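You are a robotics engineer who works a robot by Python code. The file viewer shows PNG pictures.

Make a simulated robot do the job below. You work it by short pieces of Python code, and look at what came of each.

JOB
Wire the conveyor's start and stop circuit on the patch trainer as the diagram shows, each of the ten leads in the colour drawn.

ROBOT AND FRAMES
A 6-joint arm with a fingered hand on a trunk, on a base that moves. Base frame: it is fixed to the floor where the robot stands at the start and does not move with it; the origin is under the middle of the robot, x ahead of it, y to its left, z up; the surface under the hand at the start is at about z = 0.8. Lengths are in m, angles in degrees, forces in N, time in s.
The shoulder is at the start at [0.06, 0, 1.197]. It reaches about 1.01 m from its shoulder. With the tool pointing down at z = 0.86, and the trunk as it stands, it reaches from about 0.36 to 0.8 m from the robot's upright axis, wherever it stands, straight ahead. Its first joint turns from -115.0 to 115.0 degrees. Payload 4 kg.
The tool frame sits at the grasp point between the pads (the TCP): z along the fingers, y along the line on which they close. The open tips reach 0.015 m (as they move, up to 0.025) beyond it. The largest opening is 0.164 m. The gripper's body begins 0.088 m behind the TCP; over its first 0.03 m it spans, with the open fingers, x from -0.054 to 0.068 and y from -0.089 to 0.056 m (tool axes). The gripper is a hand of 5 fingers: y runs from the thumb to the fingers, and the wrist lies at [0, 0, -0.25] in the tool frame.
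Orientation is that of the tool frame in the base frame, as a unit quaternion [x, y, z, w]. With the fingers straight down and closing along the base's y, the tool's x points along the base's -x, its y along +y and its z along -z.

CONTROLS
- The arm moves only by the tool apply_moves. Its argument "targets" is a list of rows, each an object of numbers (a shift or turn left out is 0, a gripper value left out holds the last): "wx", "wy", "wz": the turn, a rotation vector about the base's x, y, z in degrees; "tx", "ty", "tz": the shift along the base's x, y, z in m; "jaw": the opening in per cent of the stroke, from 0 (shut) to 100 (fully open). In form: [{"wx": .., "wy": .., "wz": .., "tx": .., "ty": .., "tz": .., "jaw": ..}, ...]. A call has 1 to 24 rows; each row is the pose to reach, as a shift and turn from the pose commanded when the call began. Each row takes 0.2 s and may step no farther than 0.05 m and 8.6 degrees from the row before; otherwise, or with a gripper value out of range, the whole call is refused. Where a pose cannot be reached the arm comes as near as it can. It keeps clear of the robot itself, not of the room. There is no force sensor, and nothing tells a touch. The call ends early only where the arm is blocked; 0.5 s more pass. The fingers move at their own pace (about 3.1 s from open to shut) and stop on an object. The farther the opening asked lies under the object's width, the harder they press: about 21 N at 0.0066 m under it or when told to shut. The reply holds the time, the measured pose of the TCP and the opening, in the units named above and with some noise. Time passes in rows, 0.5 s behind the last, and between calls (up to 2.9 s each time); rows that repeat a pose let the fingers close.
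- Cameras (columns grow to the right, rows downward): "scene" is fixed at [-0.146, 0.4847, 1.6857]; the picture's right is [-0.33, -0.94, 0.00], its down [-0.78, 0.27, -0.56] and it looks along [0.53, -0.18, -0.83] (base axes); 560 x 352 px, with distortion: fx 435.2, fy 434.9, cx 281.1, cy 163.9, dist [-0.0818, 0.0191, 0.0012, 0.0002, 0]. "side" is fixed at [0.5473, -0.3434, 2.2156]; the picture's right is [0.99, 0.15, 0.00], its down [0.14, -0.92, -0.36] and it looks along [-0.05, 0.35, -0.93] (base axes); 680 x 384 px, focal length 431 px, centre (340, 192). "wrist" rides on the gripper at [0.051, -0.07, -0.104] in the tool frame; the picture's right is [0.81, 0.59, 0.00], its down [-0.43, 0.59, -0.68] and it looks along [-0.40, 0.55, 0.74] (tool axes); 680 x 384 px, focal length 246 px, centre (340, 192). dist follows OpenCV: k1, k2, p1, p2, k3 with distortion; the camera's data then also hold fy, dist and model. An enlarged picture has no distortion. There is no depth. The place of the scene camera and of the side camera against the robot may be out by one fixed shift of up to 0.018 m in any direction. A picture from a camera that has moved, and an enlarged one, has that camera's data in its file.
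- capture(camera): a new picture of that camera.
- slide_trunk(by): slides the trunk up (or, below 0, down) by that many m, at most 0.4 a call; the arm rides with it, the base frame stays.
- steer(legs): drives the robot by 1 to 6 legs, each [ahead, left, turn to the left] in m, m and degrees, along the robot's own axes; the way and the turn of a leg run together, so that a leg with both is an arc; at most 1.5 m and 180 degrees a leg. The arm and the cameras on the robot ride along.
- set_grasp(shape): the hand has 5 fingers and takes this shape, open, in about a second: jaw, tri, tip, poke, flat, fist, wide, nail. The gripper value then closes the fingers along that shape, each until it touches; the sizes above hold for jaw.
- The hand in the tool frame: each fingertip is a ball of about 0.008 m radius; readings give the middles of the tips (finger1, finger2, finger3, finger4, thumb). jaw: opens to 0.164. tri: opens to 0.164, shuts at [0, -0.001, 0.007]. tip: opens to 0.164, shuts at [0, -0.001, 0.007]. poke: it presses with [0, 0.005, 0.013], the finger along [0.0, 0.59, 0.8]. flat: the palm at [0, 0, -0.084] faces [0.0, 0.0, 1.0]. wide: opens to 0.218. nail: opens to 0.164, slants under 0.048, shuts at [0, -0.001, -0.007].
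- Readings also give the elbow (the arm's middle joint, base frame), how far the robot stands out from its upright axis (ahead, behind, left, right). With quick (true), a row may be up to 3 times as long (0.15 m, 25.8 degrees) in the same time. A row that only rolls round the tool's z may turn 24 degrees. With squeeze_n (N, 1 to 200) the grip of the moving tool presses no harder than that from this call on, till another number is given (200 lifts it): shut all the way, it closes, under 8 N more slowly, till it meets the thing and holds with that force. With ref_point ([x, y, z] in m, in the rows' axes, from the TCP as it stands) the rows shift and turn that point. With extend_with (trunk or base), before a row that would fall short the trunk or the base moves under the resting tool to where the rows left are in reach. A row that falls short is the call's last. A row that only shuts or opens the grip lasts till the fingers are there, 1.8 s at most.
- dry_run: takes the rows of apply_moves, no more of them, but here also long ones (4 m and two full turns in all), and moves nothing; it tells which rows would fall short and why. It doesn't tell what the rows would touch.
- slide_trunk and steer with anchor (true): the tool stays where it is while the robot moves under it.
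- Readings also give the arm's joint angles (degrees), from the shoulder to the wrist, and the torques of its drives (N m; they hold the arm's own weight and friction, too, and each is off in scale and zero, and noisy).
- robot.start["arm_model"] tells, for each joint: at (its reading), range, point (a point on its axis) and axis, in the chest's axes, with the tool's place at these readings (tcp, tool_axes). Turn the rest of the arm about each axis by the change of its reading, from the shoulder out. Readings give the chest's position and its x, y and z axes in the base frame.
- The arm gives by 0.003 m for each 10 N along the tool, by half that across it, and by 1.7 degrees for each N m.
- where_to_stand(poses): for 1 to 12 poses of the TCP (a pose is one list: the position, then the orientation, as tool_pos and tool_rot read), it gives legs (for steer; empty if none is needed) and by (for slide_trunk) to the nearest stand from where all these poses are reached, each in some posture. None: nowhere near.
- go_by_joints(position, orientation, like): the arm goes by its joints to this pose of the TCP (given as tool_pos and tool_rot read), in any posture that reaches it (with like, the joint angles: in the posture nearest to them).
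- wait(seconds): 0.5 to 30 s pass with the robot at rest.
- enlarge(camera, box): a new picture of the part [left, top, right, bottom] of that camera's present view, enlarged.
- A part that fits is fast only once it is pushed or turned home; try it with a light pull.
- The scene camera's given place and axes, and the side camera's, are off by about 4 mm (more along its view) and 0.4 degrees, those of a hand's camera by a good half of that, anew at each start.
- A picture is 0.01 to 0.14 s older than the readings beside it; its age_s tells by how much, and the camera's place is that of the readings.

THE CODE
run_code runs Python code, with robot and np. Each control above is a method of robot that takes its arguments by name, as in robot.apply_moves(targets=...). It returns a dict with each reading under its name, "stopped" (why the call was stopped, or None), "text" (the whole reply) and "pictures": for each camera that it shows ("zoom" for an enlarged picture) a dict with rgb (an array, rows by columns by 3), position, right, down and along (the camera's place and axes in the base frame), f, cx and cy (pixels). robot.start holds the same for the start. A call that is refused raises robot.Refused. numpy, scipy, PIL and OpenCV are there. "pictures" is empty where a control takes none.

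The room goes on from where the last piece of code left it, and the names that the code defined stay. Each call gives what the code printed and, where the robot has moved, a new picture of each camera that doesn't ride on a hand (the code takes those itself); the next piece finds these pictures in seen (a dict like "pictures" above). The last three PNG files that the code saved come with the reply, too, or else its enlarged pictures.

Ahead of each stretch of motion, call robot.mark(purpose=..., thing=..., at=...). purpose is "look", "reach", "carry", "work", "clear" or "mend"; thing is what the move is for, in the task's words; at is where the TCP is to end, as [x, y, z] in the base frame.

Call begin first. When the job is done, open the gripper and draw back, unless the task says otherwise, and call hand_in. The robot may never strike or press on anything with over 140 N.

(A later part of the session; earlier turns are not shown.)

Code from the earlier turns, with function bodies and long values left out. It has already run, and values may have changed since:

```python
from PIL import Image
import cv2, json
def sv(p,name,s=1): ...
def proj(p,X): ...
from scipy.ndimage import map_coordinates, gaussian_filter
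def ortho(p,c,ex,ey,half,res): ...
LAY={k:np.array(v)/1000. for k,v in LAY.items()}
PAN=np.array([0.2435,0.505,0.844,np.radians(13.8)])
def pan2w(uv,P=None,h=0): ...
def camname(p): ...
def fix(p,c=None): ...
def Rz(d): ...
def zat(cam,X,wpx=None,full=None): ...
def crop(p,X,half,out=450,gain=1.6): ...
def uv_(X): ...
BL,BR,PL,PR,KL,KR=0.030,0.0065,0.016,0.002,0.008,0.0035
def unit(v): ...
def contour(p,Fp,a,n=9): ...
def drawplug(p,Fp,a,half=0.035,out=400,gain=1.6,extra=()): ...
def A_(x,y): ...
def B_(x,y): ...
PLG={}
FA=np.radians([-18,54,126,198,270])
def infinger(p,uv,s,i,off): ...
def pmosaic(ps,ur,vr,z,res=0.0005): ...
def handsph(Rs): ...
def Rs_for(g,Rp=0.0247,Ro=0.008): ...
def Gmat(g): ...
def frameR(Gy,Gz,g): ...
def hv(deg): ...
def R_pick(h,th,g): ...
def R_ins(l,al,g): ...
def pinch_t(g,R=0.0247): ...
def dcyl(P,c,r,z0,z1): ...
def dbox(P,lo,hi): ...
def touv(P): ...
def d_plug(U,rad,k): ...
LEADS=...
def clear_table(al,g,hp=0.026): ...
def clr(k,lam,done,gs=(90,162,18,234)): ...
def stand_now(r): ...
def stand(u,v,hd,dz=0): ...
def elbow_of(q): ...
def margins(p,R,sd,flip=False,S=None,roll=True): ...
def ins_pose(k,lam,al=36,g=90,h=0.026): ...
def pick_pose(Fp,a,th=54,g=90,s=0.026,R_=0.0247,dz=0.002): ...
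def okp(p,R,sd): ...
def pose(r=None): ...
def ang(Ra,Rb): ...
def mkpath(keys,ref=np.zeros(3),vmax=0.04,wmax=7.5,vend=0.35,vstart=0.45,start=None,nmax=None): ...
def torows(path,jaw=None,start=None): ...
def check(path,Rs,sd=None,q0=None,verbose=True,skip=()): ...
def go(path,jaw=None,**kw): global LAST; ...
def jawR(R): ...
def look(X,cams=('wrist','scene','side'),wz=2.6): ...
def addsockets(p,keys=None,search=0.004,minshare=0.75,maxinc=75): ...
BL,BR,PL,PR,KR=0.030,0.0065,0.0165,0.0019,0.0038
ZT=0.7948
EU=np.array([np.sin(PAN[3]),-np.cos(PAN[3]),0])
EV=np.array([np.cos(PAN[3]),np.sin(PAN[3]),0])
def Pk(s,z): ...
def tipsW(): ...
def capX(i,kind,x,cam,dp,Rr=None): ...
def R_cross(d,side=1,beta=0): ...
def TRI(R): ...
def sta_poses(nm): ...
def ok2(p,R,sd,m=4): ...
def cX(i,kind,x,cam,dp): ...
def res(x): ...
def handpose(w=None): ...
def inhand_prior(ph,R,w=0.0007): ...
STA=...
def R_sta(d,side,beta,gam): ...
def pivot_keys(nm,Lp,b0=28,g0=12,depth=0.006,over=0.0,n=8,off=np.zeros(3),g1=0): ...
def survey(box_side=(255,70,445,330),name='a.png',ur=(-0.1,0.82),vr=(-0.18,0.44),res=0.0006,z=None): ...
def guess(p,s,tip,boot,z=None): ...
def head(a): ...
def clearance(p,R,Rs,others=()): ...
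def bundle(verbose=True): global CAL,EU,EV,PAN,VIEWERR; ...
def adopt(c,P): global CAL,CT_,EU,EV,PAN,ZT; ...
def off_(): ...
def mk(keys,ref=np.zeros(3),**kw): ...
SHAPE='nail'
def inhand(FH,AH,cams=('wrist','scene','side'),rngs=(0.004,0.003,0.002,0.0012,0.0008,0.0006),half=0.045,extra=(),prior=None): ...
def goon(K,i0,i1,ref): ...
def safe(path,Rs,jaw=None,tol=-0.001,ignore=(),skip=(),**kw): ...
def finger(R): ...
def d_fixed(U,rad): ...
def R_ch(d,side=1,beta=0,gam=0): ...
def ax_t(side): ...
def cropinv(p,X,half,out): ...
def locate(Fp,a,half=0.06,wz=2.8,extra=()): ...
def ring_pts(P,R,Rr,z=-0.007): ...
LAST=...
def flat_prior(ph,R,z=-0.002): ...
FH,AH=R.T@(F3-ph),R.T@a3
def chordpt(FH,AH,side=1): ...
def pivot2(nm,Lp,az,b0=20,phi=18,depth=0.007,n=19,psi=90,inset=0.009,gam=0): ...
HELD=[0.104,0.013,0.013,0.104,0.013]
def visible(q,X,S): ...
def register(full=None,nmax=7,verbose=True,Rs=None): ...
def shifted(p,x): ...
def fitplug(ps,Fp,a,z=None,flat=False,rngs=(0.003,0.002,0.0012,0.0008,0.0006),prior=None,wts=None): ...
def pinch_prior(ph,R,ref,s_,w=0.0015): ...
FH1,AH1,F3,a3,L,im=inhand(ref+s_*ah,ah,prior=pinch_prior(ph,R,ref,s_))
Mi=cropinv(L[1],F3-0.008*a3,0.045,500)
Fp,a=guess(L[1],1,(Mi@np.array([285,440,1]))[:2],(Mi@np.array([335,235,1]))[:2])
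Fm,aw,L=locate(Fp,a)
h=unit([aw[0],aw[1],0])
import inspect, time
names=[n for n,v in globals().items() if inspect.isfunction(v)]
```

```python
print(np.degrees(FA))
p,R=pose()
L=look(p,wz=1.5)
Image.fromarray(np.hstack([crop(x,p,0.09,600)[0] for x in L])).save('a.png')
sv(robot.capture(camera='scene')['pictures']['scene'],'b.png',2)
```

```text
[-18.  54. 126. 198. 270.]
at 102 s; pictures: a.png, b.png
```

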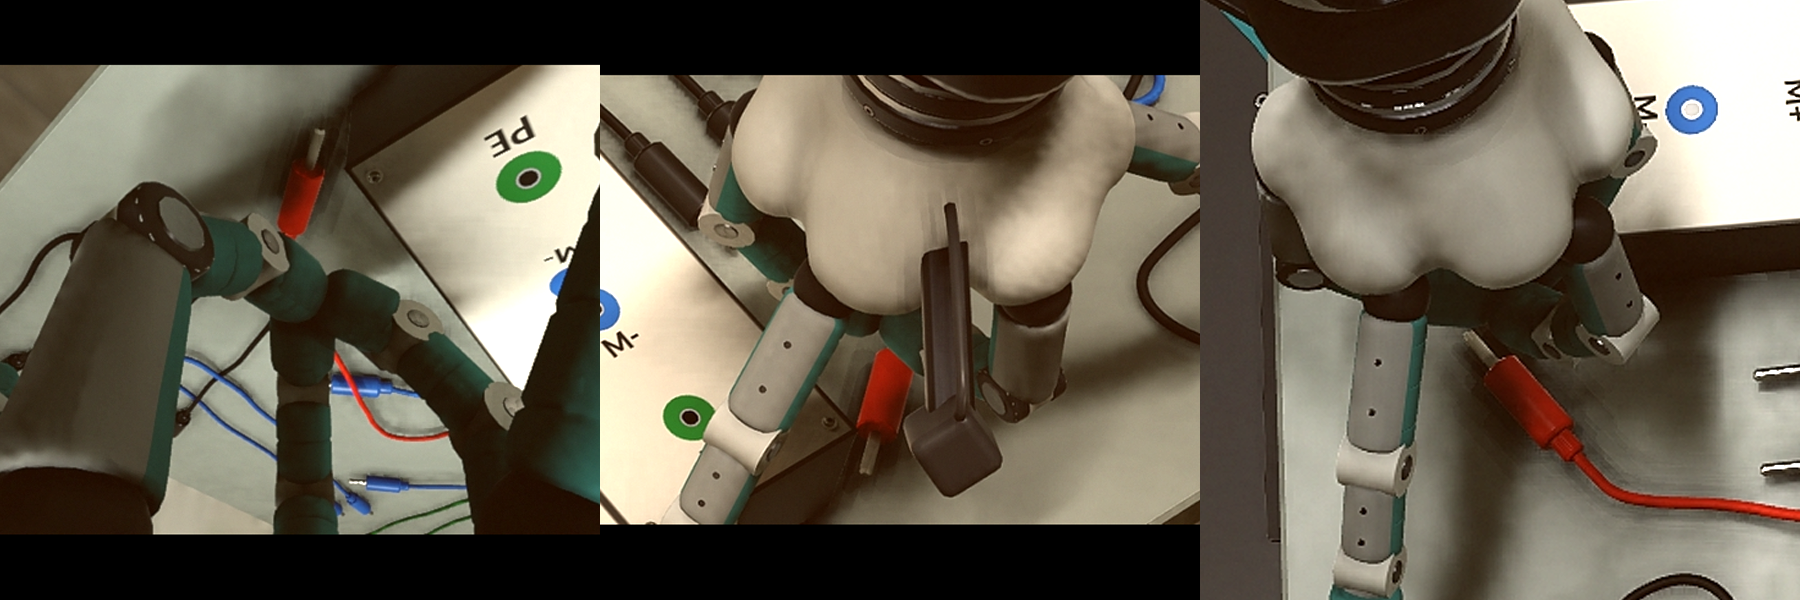

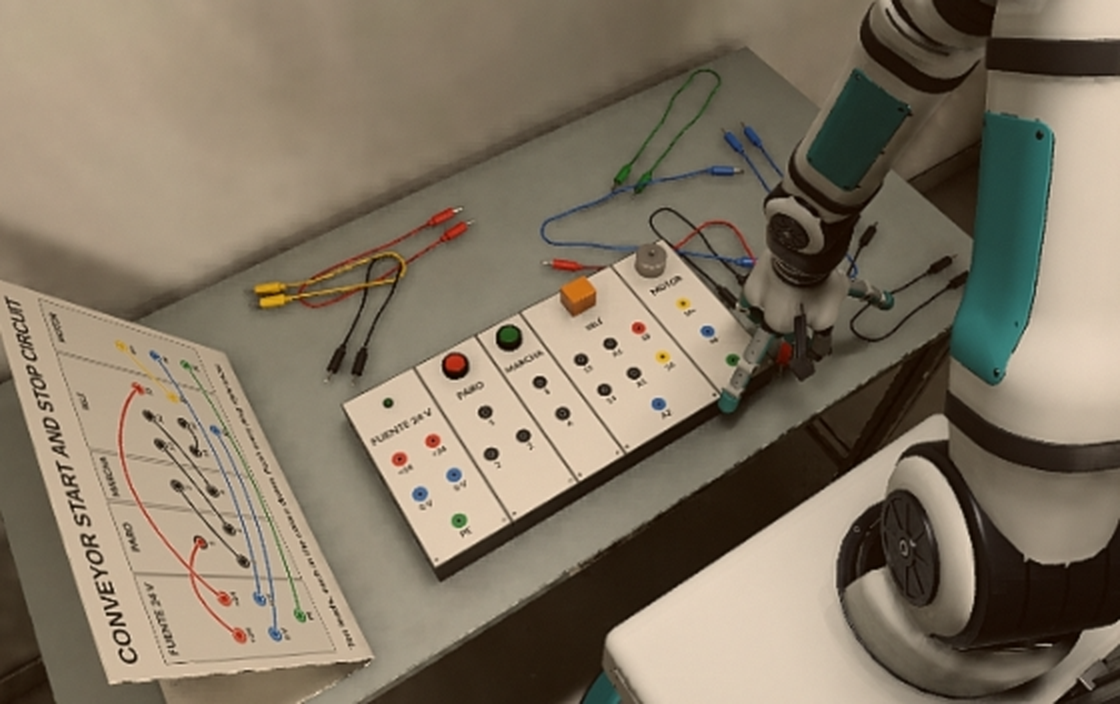

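```python
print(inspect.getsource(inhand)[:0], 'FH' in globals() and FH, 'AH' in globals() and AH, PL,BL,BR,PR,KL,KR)
Fm,aw,L=locate(Fm,aw)
Image.fromarray(np.hstack([drawplug(x,Fm,aw,0.05,450) for x in L])).save('a.png')
res_=[]
for side in (1,-1):
  for dy in range(-30,31,5):
    for s in (0.014,0.017,0.02,0.023):
      for Ro in (0.021,0.026):
        for lat in (-0.005,0,0.005):
          if abs(lat)>Ro-0.0205: continue
          R=R_cross(hv(head(aw)+dy),side); p=Fm-s*aw+lat*R[:,1]; p[2]=ZT+0.0035
          S=handsph(TRI(Ro)); U=touv(S[:,:3]@R.T+p); d=d_fixed(U,S[:,3])['panel']
          S2=handsph(HELD); U2=touv(S2[:,:3]@R.T+p); d2=d_fixed(U2,S2[:,3])['panel']
          res_.append((round(min(d.min(),d2.min())*1000,1),round(d.min()*1000,1),int(d.argmin()),round(d2.min()*1000,1),int(d2.argmin()),side,dy,s,Ro,lat))
for side in (1,-1):
    for dy in range(-30,31,5):
        print(max([r for r in res_ if r[5]==side and r[6]==dy]))
z=zat('wrist',pan2w(LAY['PEm']),60); sv(z,'b.png',1.2)
```

```text
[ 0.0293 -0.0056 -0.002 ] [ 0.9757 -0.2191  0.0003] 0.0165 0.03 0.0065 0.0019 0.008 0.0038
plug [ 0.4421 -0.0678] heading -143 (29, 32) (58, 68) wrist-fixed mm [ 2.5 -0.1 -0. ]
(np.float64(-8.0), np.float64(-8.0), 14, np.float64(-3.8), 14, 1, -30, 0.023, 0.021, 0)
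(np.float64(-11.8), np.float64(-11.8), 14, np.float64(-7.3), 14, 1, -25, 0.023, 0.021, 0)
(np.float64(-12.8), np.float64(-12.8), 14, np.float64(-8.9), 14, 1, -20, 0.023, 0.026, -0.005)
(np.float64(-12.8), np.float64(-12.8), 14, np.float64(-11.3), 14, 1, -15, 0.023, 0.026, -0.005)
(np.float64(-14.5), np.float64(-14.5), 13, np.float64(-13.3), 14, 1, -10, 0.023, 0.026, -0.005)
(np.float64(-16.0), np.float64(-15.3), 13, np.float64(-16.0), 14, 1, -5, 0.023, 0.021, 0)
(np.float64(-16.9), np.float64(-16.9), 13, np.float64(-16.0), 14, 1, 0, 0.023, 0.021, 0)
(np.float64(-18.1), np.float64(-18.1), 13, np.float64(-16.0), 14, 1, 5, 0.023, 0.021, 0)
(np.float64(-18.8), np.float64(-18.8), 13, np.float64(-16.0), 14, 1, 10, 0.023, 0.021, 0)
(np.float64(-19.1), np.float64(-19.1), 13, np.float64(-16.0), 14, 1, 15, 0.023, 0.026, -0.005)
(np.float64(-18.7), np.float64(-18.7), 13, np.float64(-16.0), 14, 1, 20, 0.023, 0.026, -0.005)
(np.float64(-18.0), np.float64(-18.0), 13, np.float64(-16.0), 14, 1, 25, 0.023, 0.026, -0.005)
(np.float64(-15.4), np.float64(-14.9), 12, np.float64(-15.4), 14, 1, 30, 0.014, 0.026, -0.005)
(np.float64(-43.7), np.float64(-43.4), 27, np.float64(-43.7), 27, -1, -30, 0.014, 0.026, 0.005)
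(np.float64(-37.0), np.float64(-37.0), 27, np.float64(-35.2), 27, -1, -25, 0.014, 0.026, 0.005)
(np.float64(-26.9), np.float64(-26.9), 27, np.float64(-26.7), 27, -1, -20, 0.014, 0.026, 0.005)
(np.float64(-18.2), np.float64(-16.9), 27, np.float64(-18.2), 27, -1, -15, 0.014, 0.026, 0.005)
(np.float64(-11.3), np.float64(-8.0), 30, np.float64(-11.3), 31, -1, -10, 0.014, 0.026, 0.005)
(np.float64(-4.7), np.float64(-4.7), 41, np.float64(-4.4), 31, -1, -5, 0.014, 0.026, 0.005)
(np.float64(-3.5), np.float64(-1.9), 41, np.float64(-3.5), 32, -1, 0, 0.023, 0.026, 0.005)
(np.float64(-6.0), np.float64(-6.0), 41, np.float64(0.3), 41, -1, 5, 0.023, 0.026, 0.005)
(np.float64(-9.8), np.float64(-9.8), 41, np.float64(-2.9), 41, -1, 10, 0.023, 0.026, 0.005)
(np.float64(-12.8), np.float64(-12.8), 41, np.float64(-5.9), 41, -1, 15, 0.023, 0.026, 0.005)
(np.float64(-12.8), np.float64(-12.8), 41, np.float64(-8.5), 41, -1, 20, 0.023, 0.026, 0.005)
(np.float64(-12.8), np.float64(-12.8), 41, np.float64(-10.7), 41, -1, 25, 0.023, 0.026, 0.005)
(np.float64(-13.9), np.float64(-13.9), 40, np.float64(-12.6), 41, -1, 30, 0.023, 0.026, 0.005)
at 102 s; pictures: a.png, b.png
```

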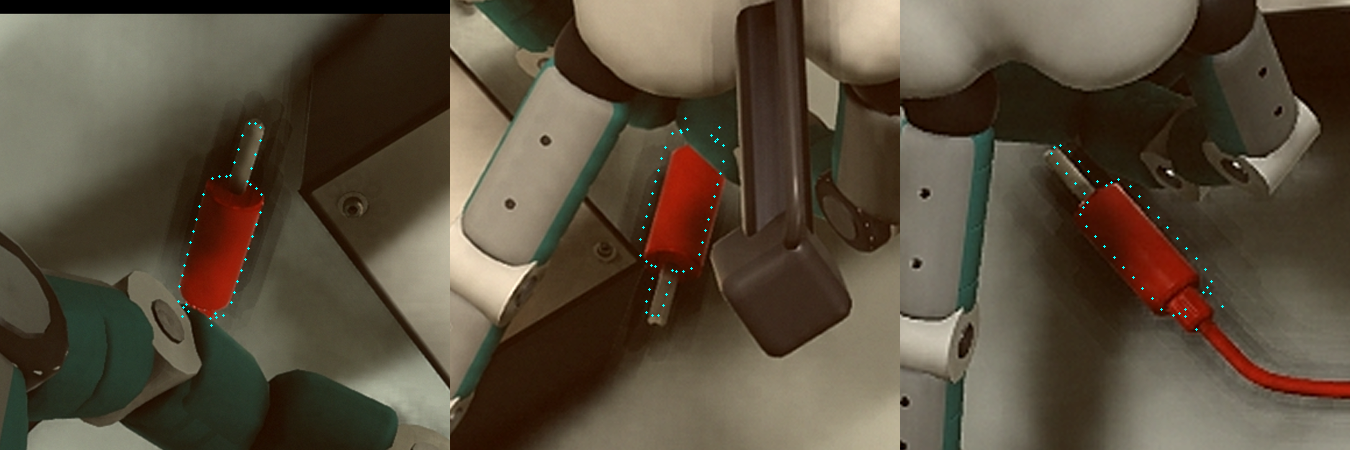

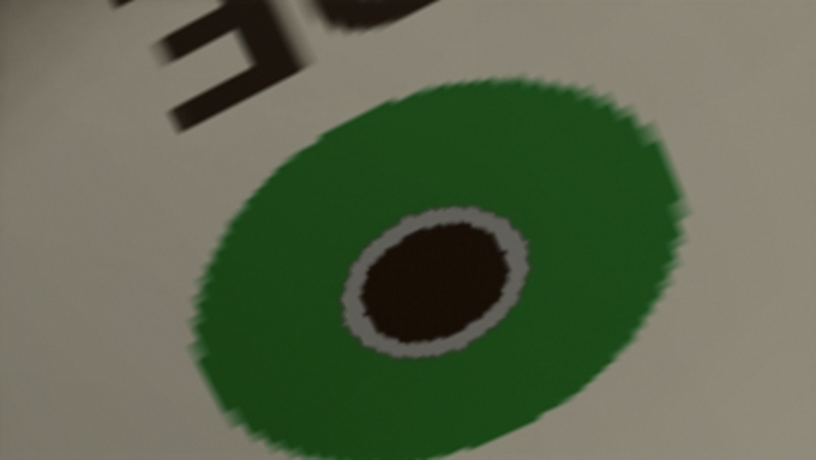

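```python
def Wp(u,v,z): 
    X=pan2w((u,v)); X[2]=z; return X
F1=np.array([0.111,-0.036,-0.009])
Rd=R_cross(hv(200),1,14)
c=Fm-0.013*aw; print(uv_(c))
st=uv_(c+0.021*hv(head(aw)-90)); print('start',st)
A=Wp(st[0],st[1],ZT+0.0105); B=A+0.048*hv(-15)
p,R=pose(); f=p+R@F1+off_()
path=mk([(f*0.5+0.5*(A+[0,0,0.06])+[0,0,0.012],R_cross(hv(190),1,12)),(A+[0,0,0.045],Rd),(A+[0,0,0.004],Rd),(A+0.008*hv(-15),Rd),(B,Rd)],F1,vmax=0.022,wmax=6)
c=check([(a+off_(),b) for a,b in path[:1]],TRI(0.021))
o=off_(); c=check([(a+o,b) for a,b in path],TRI(0.021))
print(o,[np.round(uv_(a+o+b@F1),3) for a,b in path])
```

```text
[ 0.4527 -0.0578  0.8044]
start [ 0.44   -0.0412  0.8044]
rows 1 joint margin 11 chest 0.124 step 3 min q5 13 end [ 26.  28. 136. -39.  13.  13.] {'panel': 8}
rows 13 joint margin 11 chest 0.124 step 7 min q5 13 end [ 36.  43. 115. -38.  13. -20.] {'panel': 8, 'table': 0}
[ 0.0006  0.0002 -0.0033] [array([ 0.336, -0.088,  0.856]), array([ 0.348, -0.082,  0.863]), array([ 0.363, -0.075,  0.868]), array([ 0.381, -0.068,  0.871]), array([ 0.399, -0.06 ,  0.87 ]), array([ 0.417, -0.052,  0.866]), array([ 0.435, -0.044,  0.858]), array([ 0.44 , -0.041,  0.84 ]), array([ 0.44 , -0.041,  0.82 ]), array([ 0.448, -0.043,  0.806]), array([ 0.467, -0.048,  0.806]), array([ 0.48 , -0.052,  0.806]), array([ 0.486, -0.054,  0.806])]
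at 102 s; pictures: none, as the robot has not moved
```

```python
c=Fm-0.0125*aw; st=uv_(c+0.021*hv(head(aw)-90))
A=Wp(st[0],st[1],ZT+0.0105); B=A+0.046*hv(-28)
robot.mark(purpose='mend',thing='red lead: draw its plug away from the panel corner',at=list(map(float,B-Rd@F1)))
path=mk([(f*0.5+0.5*(A+[0,0,0.06])+[0,0,0.012],R_cross(hv(190),1,12)),(A+[0,0,0.045],Rd),(A+[0,0,0.005],Rd),(A+0.004*hv(-28),Rd),(B,Rd)],F1,vmax=0.018,wmax=6)
def safew(path,Rs,jaw=None,tol=-0.001,ignore=(),skip=(),**kw):
    o=off_(); c=check([(a+o,b) for a,b in path],Rs,skip=skip)
    bad=c is None or c['jm']<1 or c['chest']<0.01 or c['step']>45 or any(v<tol for k,v in c['worst'].items() if k not in ignore)
    if bad: print('NOT RUN'); return False
    return go(path,jaw,**kw)
safew(path,TRI(0.021),jaw=15.5)
print(LAST['fingertips'])
X=B+0.016*hv(-40)
L=look(X,wz=2.0); Image.fromarray(np.hstack([crop(x,X,0.07,500)[0] for x in L])).save('a.png')
```

```text
rows 15 joint margin 10 chest 0.123 step 6 min q5 12 end [ 36.  42. 117. -41.  12. -16.] {'panel': 8, 'table': 0}
t 106.5 err mm [-0.3  0.6 -1.4] deg 0.19 width 0.0257 q [36.2, 41.9, 0.0, 117.1, -39.4, 11.9, -18.4]
[[0.1125, -0.0374, -0.0107], [0.012, 0.0165, -0.0082], [-0.0127, 0.0165, -0.0079], [-0.1125, -0.0378, -0.0109], [0.0003, -0.0207, -0.0065]]
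at 107 s; pictures: scene, side, a.png
```

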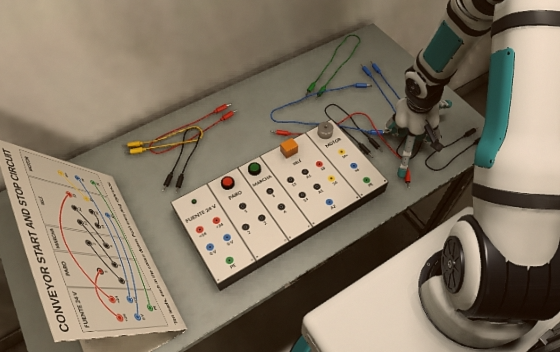

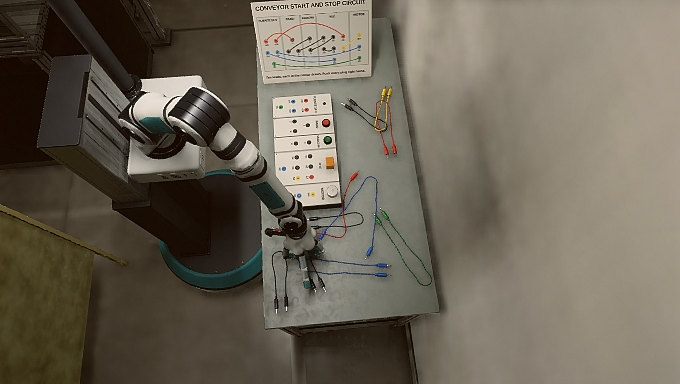

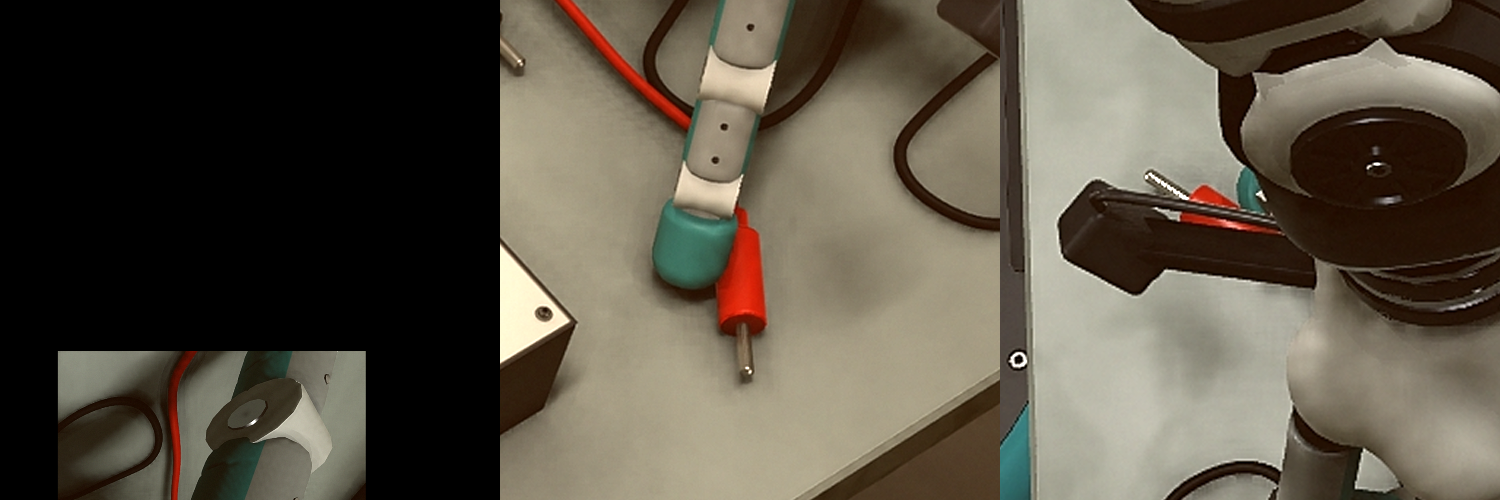

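```python
def colmap(im,col):
    x=im.astype(np.float32)+4; r,g,b=x[...,0],x[...,1],x[...,2]; s=r+g+b
    if col=='R': m=(r/s-0.47)/0.12
    elif col=='Y': m=np.minimum((0.22-b/s)/0.07,(g/s-0.30)/0.04)
    elif col=='B': m=(b/s-0.36)/0.07
    elif col=='G': m=np.minimum((g/s-0.40)/0.06,(0.31-b/s)/0.04)
    else:
        bg=np.percentile(s,70); m=np.minimum((0.50-s/bg)/0.15,(0.16-(x.max(-1)-x.min(-1))/(s+60))/0.04)
    return np.clip(m,0,1)
def findplug(p,X0,col,rad=0.03,h0=None,dh=180,z=None):
    """coarse place of a lying plug of that colour near X0 (the body's middle) in one picture"""
    z=ZT+BR if z is None else z; rs=0.0006; c=np.array([X0[0],X0[1],z]); half=rad+0.04
    im=ortho(fix(p),c,EU,EV,half,rs); m=colmap(im,col); m[im.sum(-1)==0]=0; n=m.shape[0]//2
    k=int(0.028/rs); yy,xx=np.mgrid[-k:k+1,-k:k+1]*rs; best=(-9,)
    Y,X_=np.mgrid[:m.shape[0],:m.shape[1]]; far=np.hypot(Y-n,X_-n)*rs>rad
    for h in (np.arange(0,360,5) if h0 is None else np.arange(h0-dh,h0+dh+1,4)):
        cs,sn=np.cos(np.radians(h)),np.sin(np.radians(h)); a=xx*cs+yy*sn; b=np.abs(-xx*sn+yy*cs)
        body=(np.abs(a)<0.0145)&(b<0.006); boot=(a<-0.0155)&(a>-0.023)&(b<0.0035)
        rim=((np.abs(a)<0.022)&(b<0.011))&~((np.abs(a)<0.016)&(b<0.0075))&~((a<0)&(b<0.005))
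        K=((body|boot)*1.0-rim*0.8)/(body|boot).sum()
        s=cv2.filter2D(m,-1,K.astype(np.float32)); s[far]=-9; j=np.unravel_index(s.argmax(),s.shape)
        if s[j]>best[0]: best=(float(s[j]),h,j)
    s,h,j=best; a=hv(h); return c+(j[1]-n)*rs*EU+(j[0]-n)*rs*EV+0.015*a,a,s
Fq,aq,s=findplug(L[1],X,'R',0.02); print(uv_(Fq),head(aq),s)
Fq[2]=Fm[2]
Fq,aq,q=fitplug(L[1:],Fq,aq,flat=True,z=Fm[2]); print(uv_(Fq),head(aq),q)
Image.fromarray(np.hstack([drawplug(x,Fq,aq,0.04,350) for x in L[1:]])).save('a.png')
```

```text
[ 0.4728 -0.0918  0.8019] -135.0 0.8286160230636597
[ 0.4739 -0.0919  0.8044] -129.75659233224894 (25, 47)
at 107 s; pictures: a.png
```

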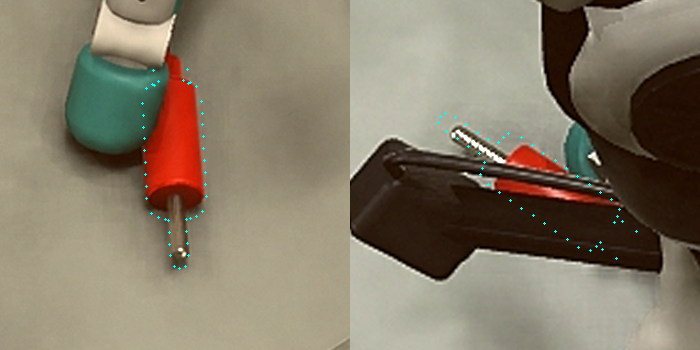

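```python
ZP=ZT+BR
Fq,aq,s=findplug(L[1],X,'R',0.02)
Fq,aq,q=fitplug(L[1:2],Fq,aq,flat=True,z=ZP,rngs=(0.002,0.0012,0.0008,0.0006)); print(uv_(Fq),head(aq),q)
Rp=R_cross(aq,1); P0=Fq-0.0175*aq; P0[2]=ZT+0.0035
print(clearance(P0,Rp,TRI(0.021)),clearance(P0,Rp,HELD))
ph,R=handpose()
robot.mark(purpose='reach',thing='red lead, first plug',at=list(map(float,P0)))
path=mk([(ph+[0,0,0.016]+0.004*hv(150),R_cross(hv(202),1,10)),(P0+[0,0,0.032],Rp)],vmax=0.03,wmax=7)
safew(path,TRI(0.021),jaw=15.5,tol=-0.003)
def locate2(Fp,a,col,wz=2.8,rad=0.006):
    """a plug lying on the table, seen from the hover pose: place as the wrist camera sees it, and by the fixed ones"""
    L=look(Fp-0.012*a,wz=wz)
    F0,a0_,s=findplug(L[0],Fp-0.015*a,col,rad,head(a),12)
    Fw,aw,qw=fitplug(L[:1],F0,a0_,flat=True,z=ZP,rngs=(0.003,0.002,0.0012,0.0008,0.0006))
    print('wrist',np.round(uv_(Fw)[:2],4),'heading %.0f'%head(aw),qw,'score %.2f'%s,'moved mm',np.round((Fw-Fp)*1000,1))
    return Fw,aw,L
Fw,aw,L=locate2(Fq,aq,'R')
Image.fromarray(np.hstack([drawplug(x,Fw,aw,0.04,400) for x in L])).save('a.png')
```

```text
[ 0.4749 -0.0902  0.8019] -130.08762611143814 (26, 34)
{'panel': (-2, 14), 'table': (0, 9)} {'panel': (4, 14), 'table': (-10, 27)}
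rows 8 joint margin 17 chest 0.105 step 16 min q5 14 end [ 38.  35. 130.   0.  15. -89.] {'panel': 16, 'table': 15}
t 108.6 err mm [ 0.4 -0.5  1.7] deg 0.28 width 0.0257 q [38.5, 34.5, 0.0, 130.4, -0.5, 15.1, -88.4]
wrist [ 0.4709 -0.0963] heading -126 (14, 17) score 0.57 moved mm [-6.9  2.4 -0. ]
at 109 s; pictures: scene, side, a.png
```

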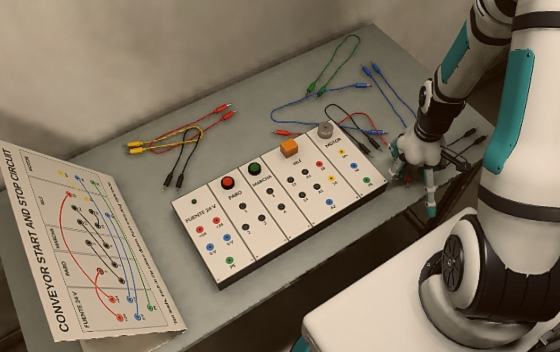

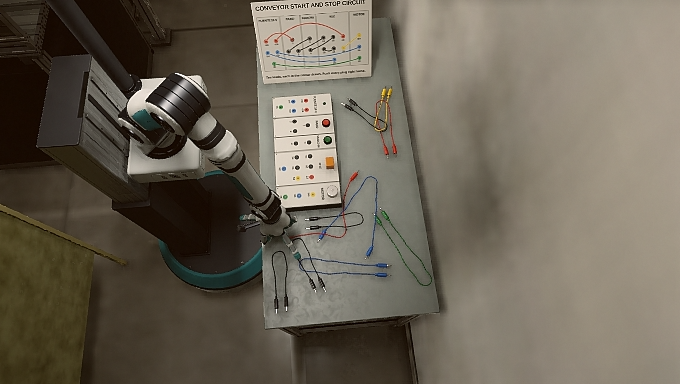

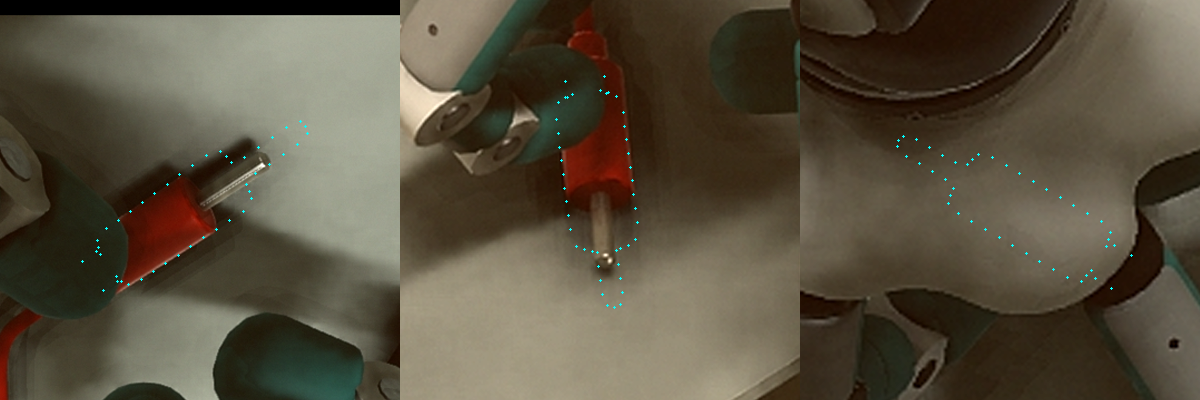

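```python
def Rs_now():
    ft=np.array(LAST['fingertips']); r=np.hypot(ft[:,0],ft[:,1]); r[[0,3]]=np.maximum(r[[0,3]],0.096); return list(r)
def hide(L,ph=None,R=None,grow=0.0005):
    if ph is None: ph,R=handpose()
    S=handsph(Rs_now()); S=S[:-2]; C=S[:,:3]@R.T+ph; rad=S[:,3]+grow; out=[]
    for p in L:
        q=fix(p); c=q['position']; own=camname(p)=='wrist'; Cc,rr=(C[:45],rad[:45]) if own else (C,rad)
        def h(P,c=c,Cc=Cc,rr=rr):
            d=P-c; D=np.linalg.norm(d,axis=1); d=d/D[:,None]; t=np.clip(d@(Cc-c).T,0,D[:,None]-0.004)
            return (np.linalg.norm(Cc[None]-c-t[...,None]*d[:,None],axis=2)-rr).min(1)<0
        q=dict(q); q['hide']=h; q['cam']=camname(p); out.append(q)
    return out
def fitbest(ps,F,a,ax=(-0.005,-0.0025,0,0.0025,0.005),lat=(0,),**kw):
    best=None; e=unit(np.cross(a,fix(ps[0])['along']))
    for d in ax:
        for l in lat:
            F2,a2,q=fitplug(ps,F+d*a+l*e,a,rngs=(0.0025,0.0015,0.001,0.0006),**kw)
            if best is None or q[0]>best[2][0]: best=(F2,a2,q)
    return best
t=time.time()
Lh=hide(L)
Fw,aw,qw=fitbest(Lh[:1],Fq,aq,flat=True,z=ZP); Fs,as_,qs=fitbest(Lh[1:2],Fq,aq,flat=True,z=ZP)
print(uv_(Fw),head(aw),qw,uv_(Fs),head(as_),qs,time.time()-t)
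Image.fromarray(np.hstack([drawplug(Lh[0],Fw,aw,0.04,400),drawplug(Lh[1],Fs,as_,0.04,400)])).save('a.png')
Rp=R_cross(aw,1); P0=Fw-0.0175*aw; P0[2]=ZT+0.0035
print(clearance(P0,Rp,TRI(0.021)),clearance(P0,Rp,HELD),off_())
```

```text
[ 0.4757 -0.0891  0.8019] -127.36684183852827 (24, 24) [ 0.4749 -0.0906  0.8019] -128.1412404586476 (25, 26) 3.4823200702667236
{'panel': (-2, 14), 'table': (0, 18)} {'panel': (4, 14), 'table': (-10, 27)} [-0.0002 -0.0002 -0.0053]
at 109 s; pictures: a.png
```

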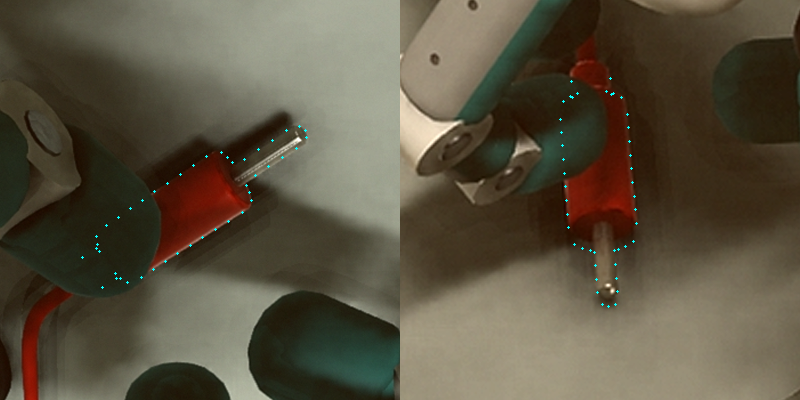

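```python
def chroma(im,col):
    x=gaussian_filter(im.astype(np.float32),(0.8,0.8,0))+5; r,g,b=x[...,0],x[...,1],x[...,2]; s=r+g+b
    if col=='R': return np.clip((r/s-0.40)/0.24,-0.1,1)
    if col=='Y': return np.clip((0.27-b/s)/0.16,-0.1,1)
    if col=='B': return np.clip((b/s-0.31)/0.17,-0.1,1)
    if col=='G': return np.clip(((g-0.5*r-0.5*b)/s-0.04)/0.17,-0.1,1)*np.clip(((g-b)/s-0.04)/0.08,0,1)
    return np.clip(1.25-np.log(s/45)/1.3,-0.3,1)
def edges(p,Fp,a,rng):
    P,N,T=contour(p,Fp,a); u=proj(p,P); n=proj(p,P+N*1e-4)-u; ln=np.linalg.norm(n,axis=1); n/=ln[:,None]
    sc=p['f']/((P-p['position'])@p['along'])
    if 'g' not in p: p['g']=gaussian_filter(np.sqrt(np.asarray(p['rgb']).astype(np.float32)+8)*10,(0.7,0.7,0))
    ts=np.linspace(-1,1,41); off=ts[None,:]*np.maximum(rng*sc,1.5)[:,None]
    def s1(I,o): return map_coordinates(I,[u[:,1,None]+n[:,1,None]*o,u[:,0,None]+n[:,0,None]*o],order=1,mode='nearest')
    def sm(o): return np.stack([s1(p['g'][...,k],o) for k in range(3)],-1)
    G=np.linalg.norm(sm(off+0.8)-sm(off-0.8),axis=-1)
    if 'col' in p:
        if 'cm' not in p: p['cm']=chroma(np.asarray(p['rgb']),p['col'])
        w=np.maximum(0.0004*sc,1.5)[:,None]; dC=np.clip(s1(p['cm'],off-w)-s1(p['cm'],off+w),0,1)
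        b=(T!=1)&(T!=4); G[b]=(dC*(28+G))[b]
    k=np.argmax(G*(1-0.35*ts**2),1); i=np.arange(len(k))
    h,w=p['rgb'].shape[:2]
    ok=(G[i,k]>7)&(k>0)&(k<40)&(u[:,0]>3)&(u[:,0]<w-4)&(u[:,1]>3)&(u[:,1]<h-4)
    if 'hide' in p: ok&=~p['hide'](P)
    return u+n*off[i,k][:,None],n,ok,sc
_hide=hide
def hide(L,col,**kw):
    o=_hide(L,**kw)
    for q in o: q['col']=col
    return o
Lh=hide(L,'R')
Fw,aw,qw=fitbest(Lh[:1],Fq,aq,ax=(-0.003,0,0.003),flat=True,z=ZP); Fs,as_,qs=fitbest(Lh[1:2],Fq,aq,ax=(-0.003,0,0.003),flat=True,z=ZP)
print(uv_(Fw),head(aw),qw,uv_(Fs),head(as_),qs)
Image.fromarray(np.hstack([drawplug(Lh[0],Fw,aw,0.03,500),drawplug(Lh[1],Fs,as_,0.03,500)])).save('a.png')
print([np.round(off_()*1000,1) for i in range(4)])
r=robot.capture(camera='wrist'); print([k for k in r], r.get('tool_pos'))
```

```text
[ 0.476  -0.0891  0.8019] -128.83134874249689 (19, 24) [ 0.4762 -0.0888  0.8019] -127.24158262216868 (27, 32)
[array([-0.2, -0.2, -5.3]), array([-0.2, -0.2, -5.3]), array([-0.2, -0.2, -5.3]), array([-0.2, -0.2, -5.3])]
['stopped', 'text', 'taken', 'pictures'] None
at 109 s; pictures: a.png
```

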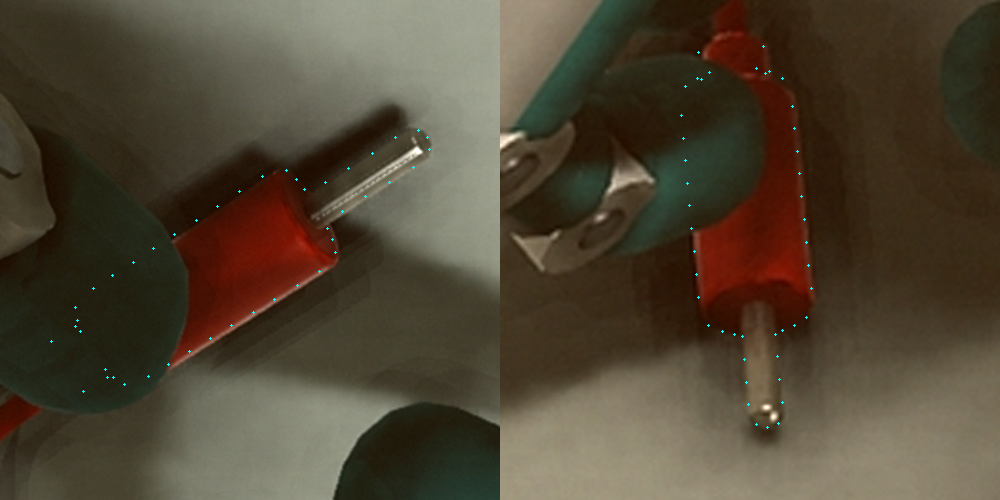

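```python
Rp=R_cross(hv(head(aw)+3),1); P0=Fw-0.0175*aw-0.001*Rp[:,1]; P0[2]=ZT+0.0035
print(clearance(P0,Rp,TRI(0.0207)))
robot.mark(purpose='reach',thing='red lead, first plug',at=list(map(float,P0)))
path=mk([(P0+[0,0,0.012],Rp),(P0,Rp)],vmax=0.012,wmax=4)
LOG=[]
def log(tag,**kw):
    ft=np.array(LAST['fingertips']); LOG.append(dict(tag=tag,ft=ft,w=LAST['gripper_width'],**kw))
    print(tag,'tips R',np.round(np.hypot(ft[:,0],ft[:,1])*1000,1),'z',np.round(ft[:,2]*1000,1),'az',np.round(np.degrees(np.arctan2(ft[:,1],ft[:,0]))),'tq',LAST['joint torques'])
log('hover')
if safew(path,TRI(0.0207),jaw=15.5,tol=-0.002):
    log('down'); ph,R=handpose(); print('hand over table %.1f'%((ph[2]-ZT)*1000),np.round((ph-P0)*1000,1))
    LAST=robot.apply_moves(targets=[{'jaw':0}],squeeze_n=3); log('shut'); print(LAST['gripper_width'],LAST['clock'])
    robot.mark(purpose='carry',thing='red lead, first plug',at=list(map(float,P0+[0,0,0.024])))
    LAST=robot.apply_moves(targets=[{'tz':0.006},{'tz':0.014},{'tz':0.024}]); log('lifted'); print(LAST['gripper_width'])
def inhand2(FH,AH,col,cams=('wrist','scene','side'),prior=None,ax=(0,),half=0.035,wz=3.2,verbose=True):
    ph,R=handpose(); L=hide(look(ph+R@FH,cams,wz=wz),col,ph=ph,R=R)
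    pr=prior(ph,R) if prior else None; best=None
    for d in ax:
        o=fitplug(L,ph+R@(FH+d*AH),R@AH,rngs=(0.004,0.003,0.002,0.0012,0.0008,0.0006),prior=pr)
        if best is None or o[2][0]>best[2][0]: best=o
    F3,a3,q=best; fh,ah=R.T@(F3-ph),R.T@a3
    ft=np.array(LAST['fingertips']); inf=[]
    for i,n in ((4,'T'),(1,'f2'),(2,'f3')):
        d=ft[i]-fh; s=-d@ah; inf.append('%s s=%.1f d=%.1f'%(n,s*1000,np.linalg.norm(d+s*ah)*1000))
    ch=unit(ft[2]-ft[4]); nn=unit(np.cross(ch,ah)); nn=nn if nn[2]-nn[0]>0 else -nn
    if verbose: print('front',np.round(fh*1000,1),'axis',np.round(ah,3),'psi %.0f'%np.degrees(np.arcsin(ah[2])),q,inf,'off chord %.1f'%(1000*nn@(fh-ft[4])),'tip',np.round(uv_(F3+PL*a3)[:2],4),'%.1f over panel'%(((F3+PL*a3)[2]-PAN[2])*1000))
    return fh,ah,F3,a3,L,np.hstack([drawplug(x,F3,a3,half,450,2.0) for x in L])
FH,AH,F3,a3,L,im=inhand2(np.array([0.0175,-0.001,-0.0025]),np.array([1.,0,0]),'R',ax=(-0.003,0,0.003)); Image.fromarray(im).save('a.png')
```

```text
{'panel': (0, 14), 'table': (0, 9)}
hover tips R [118.6  20.4  20.8 118.7  20.7] z [-10.7  -8.2  -7.9 -10.9  -6.5] az [ -18.   54.  128. -161.  -89.] tq [-0.13, -17.03, -1.3, -1.96, -0.04, 0.0, 0.12]
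rows 5 joint margin 17 chest 0.105 step 2 min q5 11 end [ 38.  41. 128.   0.  11. -93.] {'panel': 0, 'table': 0}
t 110.1 err mm [1.8 1.2 0.7] deg 0.48 width 0.0256 q [38.6, 40.1, 0.0, 127.7, 1.7, 12.4, -94.6]
down tips R [118.6  20.4  20.8 118.7  20.7] z [-10.7  -8.2  -7.9 -10.9  -6.5] az [ -18.   54.  128. -161.  -89.] tq [-0.82, -17.88, -1.28, 0.26, 0.01, 0.23, 0.13]
hand over table 4.9 [ 1.8 -0.1  1.4]
shut tips R [111.8  12.7  13.9 111.8  12.4] z [-5.4 -6.1 -6.7 -4.9 -6.9] az [ -18.   54.  124. -162.  -89.] tq [0.35, -18.21, -0.85, -1.47, 0.03, -0.04, 0.01]
0.0098 111.9
lifted tips R [106.   12.7  13.9 109.9  12.4] z [-1.8 -6.1 -6.7 -4.5 -6.9] az [ -18.   54.  124. -162.  -89.] tq [-0.64, -18.68, -1.29, -2.22, 0.0, 0.03, 0.05]
0.0098
front [17.5 -1.2 -3.3] axis [ 0.999 -0.019 -0.027] psi -2 (36, 46) ['T s=16.9 d=12.2', 'f2 s=10.3 d=11.7', 'f3 s=25.4 d=13.0'] off chord 4.1 tip [ 0.4673 -0.1046] -14.4 over panel
at 113 s; pictures: scene, side, a.png
```

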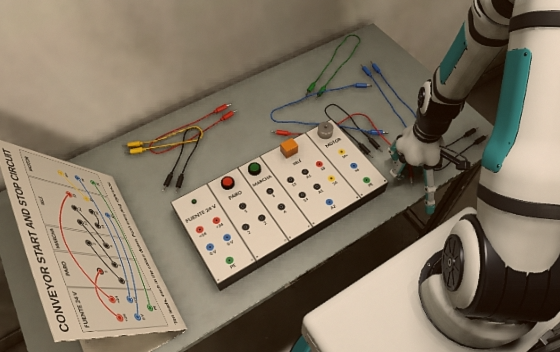

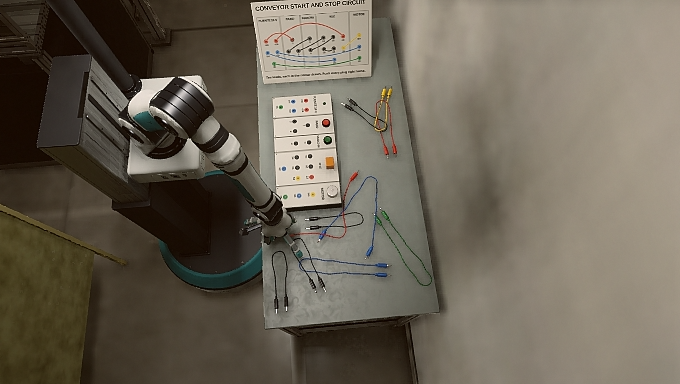

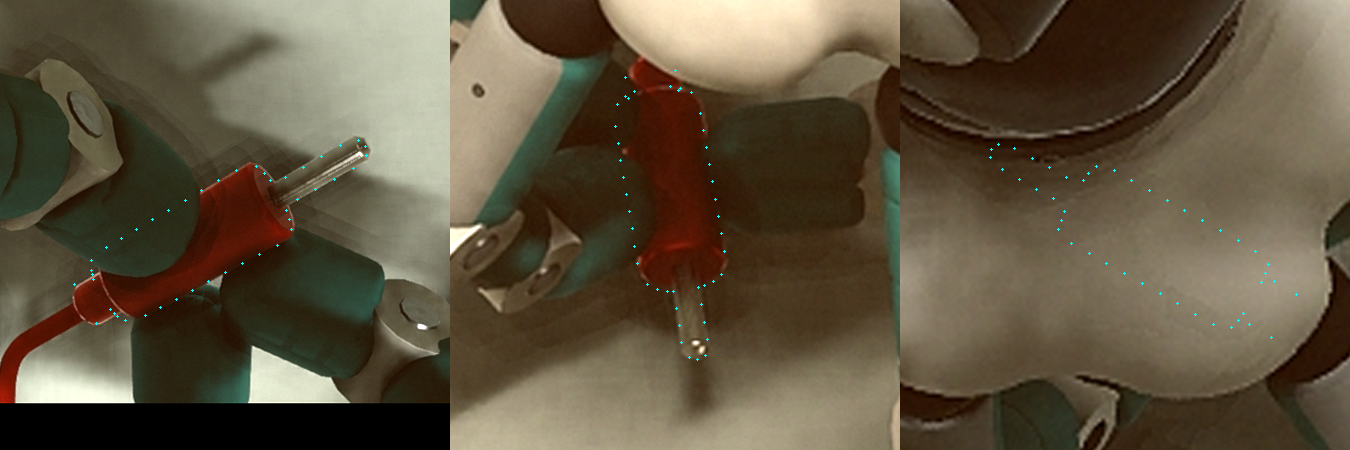

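```python
ref=FH-0.017*AH; Lp=0.017+PL
K=pivot_keys('NR',Lp+0.001,b0=19,g0=2,n=19,depth=0.0065)
ph,R=handpose(); cur=ph+R@ref
robot.mark(purpose='carry',thing='red lead, first plug',at=list(map(float,K[0][0])))
path=mk([(cur+[0,0,0.02]-0.005*EU,R_cross(hv(215),1,7)),(K[0][0]+0.014*EU+[0,0,0.004],R_sta(hv(184),1,18,2)),(K[0][0]+0.004*EU,K[0][1])],ref,vmax=0.015,wmax=7)
o=off_()
print([round(float(uv_(a+o+b@(FH+PL*AH))[0]),4) for a,b in path])
if safew(path,HELD,jaw=0):
    log('station')
    FH,AH,F3,a3,L,im=inhand2(FH,AH,'R'); Image.fromarray(im).save('a.png')
    print(off_())
```

```text
[0.4657, 0.4626, 0.4585, 0.4543, 0.4504, 0.4465, 0.4423, 0.4372, 0.4311, 0.4241, 0.4198]
rows 11 joint margin 9 chest 0.097 step 34 min q5 6 end [ 21.  33. 136. -75.  19.  52.] {'panel': 6, 'table': 4}
t 116.0 err mm [ 1.7 -0.5  2.4] deg 0.34 width 0.0098 q [21.1, 32.4, 0.0, 136.7, -74.8, 19.2, 51.3]
station tips R [106.   13.6  13.9 109.9  12.4] z [-1.8 -7.5 -6.7 -4.5 -6.9] az [ -18.   54.  124. -162.  -89.] tq [-0.21, -16.49, -1.35, -0.68, 0.03, 0.27, 0.04]
front [18.3 -1.8 -3.2] axis [ 0.999 -0.032  0.017] psi 1 (37, 45) ['T s=17.7 d=11.7', 'f2 s=10.8 d=13.1', 'f3 s=26.5 d=12.9'] off chord 3.2 tip [ 0.421  -0.0684] -5.2 over panel
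[-0.0008 -0.001  -0.0046]
at 116 s; pictures: scene, side, a.png
```

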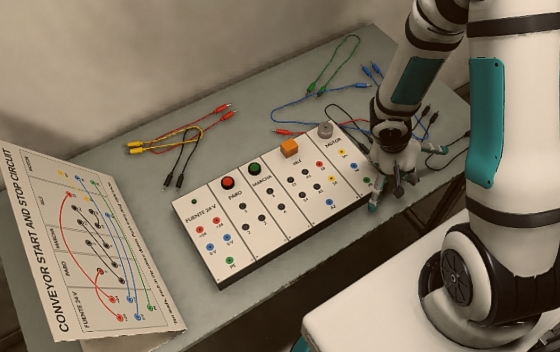

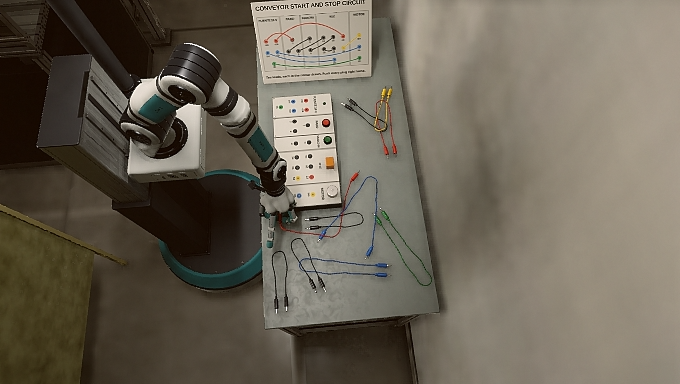

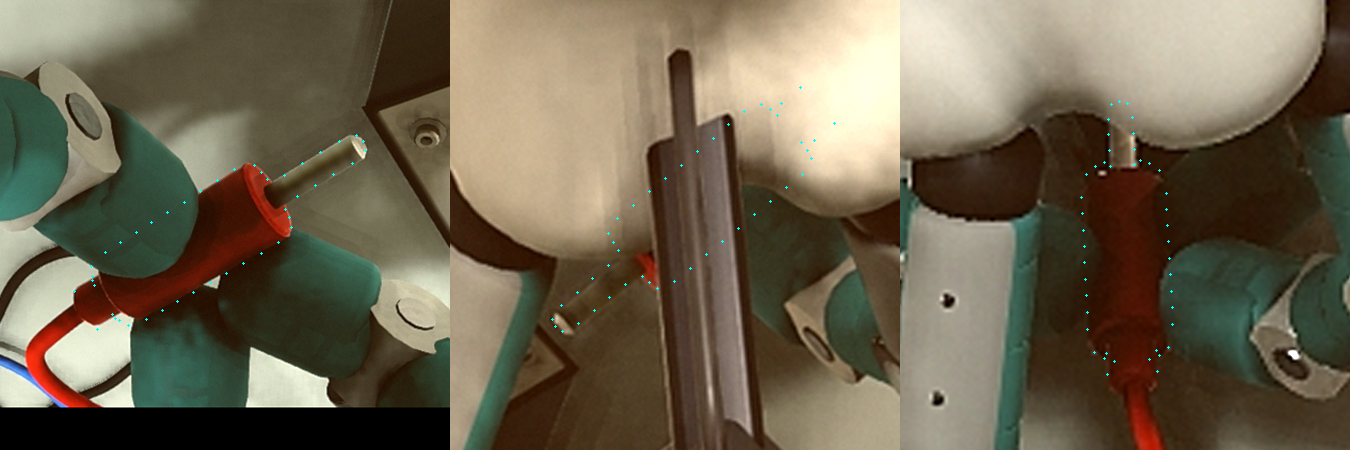

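```python
robot.mark(purpose='work',thing='red lead: tip the plug pin-down against the panel wall',at=list(map(float,K[11][0])))
def rotin(FH,AH,ref,psi,ay=0.0):
    a=unit([np.cos(np.radians(psi)),ay,np.sin(np.radians(psi))]); s=(FH-ref)@AH
    return ref+s*a,a
ims=[]
for i0,i1 in ((0,4),(5,8),(9,11)):
    path=mk(K[i0:i1+1],ref,vmax=0.004,wmax=3,vstart=0.7,vend=0.6)
    if not safew(path,HELD,jaw=0,tol=-0.002): break
    log('pivot%d'%i1)
    F0,A0=rotin(FH,AH,FH-0.017*AH,5*i1,0.01*i1)
    FH,AH,F3,a3,L,im=inhand2(F0,A0,'R'); ims.append(im)
Image.fromarray(np.vstack(ims)).save('a.png')
```

```text
rows 5 joint margin 10 chest 0.116 step 6 min q5 16 end [ 22.  31. 137. -62.  16.  38.] {'panel': 4, 'table': 4}
t 117.4 err mm [-0.  -0.7  0.3] deg 0.34 width 0.01 q [22.7, 30.1, 0.0, 137.1, -60.1, 16.1, 35.2]
pivot4 tips R [106.   14.   14.4 109.9  12.4] z [-1.8 -7.2 -8.2 -4.5 -6.9] az [ -18.   61.  124. -162.  -89.] tq [-0.79, -15.35, -1.06, -1.52, 0.07, 0.07, 0.03]
front [16.1 -1.3  2.3] axis [0.955 0.011 0.296] psi 17 (38, 46) ['T s=17.9 d=11.6', 'f2 s=11.6 d=15.0', 'f3 s=26.1 d=13.8'] off chord 3.5 tip [ 0.416  -0.0668] -5.1 over panel
rows 4 joint margin 10 chest 0.115 step 6 min q5 14 end [ 24.  29. 137. -44.  14.  18.] {'panel': 9, 'table': 21}
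t 118.9 err mm [-0.5 -0.  -1.5] deg 0.35 width 0.0097 q [24.6, 28.4, 0.0, 137.3, -42.5, 14.7, 16.5]
pivot8 tips R [106.    9.8  14.5 109.9  12.1] z [-1.8 -8.7 -7.1 -4.5 -8.1] az [ -18.   58.  125. -162.  -89.] tq [-0.19, -15.77, -0.96, -2.17, -0.06, 0.14, 0.02]
front [ 8.9  4.9 15.9] axis [0.668 0.158 0.727] psi 47 (25, 34) ['T s=25.9 d=16.3', 'f2 s=19.8 d=15.4', 'f3 s=27.0 d=11.8'] off chord 6.0 tip [ 0.4235 -0.0605] -16.6 over panel
rows 3 joint margin 10 chest 0.115 step 7 min q5 14 end [ 26.  28. 137. -30.  14.   3.] {'panel': 10}
t 119.9 err mm [-0.2  1.5  0.4] deg 0.32 width 0.0097 q [25.5, 27.4, 0.0, 137.0, -29.5, 14.8, 2.8]
pivot11 tips R [106.    9.8  14.5 109.9  12.1] z [-1.8 -8.7 -7.1 -4.5 -8.1] az [ -18.   58.  125. -162.  -89.] tq [-0.4, -15.39, -1.03, -2.37, -0.09, -0.08, -0.04]
front [ 6.3  3.9 18.2] axis [0.563 0.136 0.815] psi 55 (28, 40) ['T s=27.1 d=16.0', 'f2 s=22.0 d=16.2', 'f3 s=27.7 d=12.1'] off chord 5.8 tip [ 0.4222 -0.0589] -13.3 over panel
at 120 s; pictures: scene, side, a.png
```

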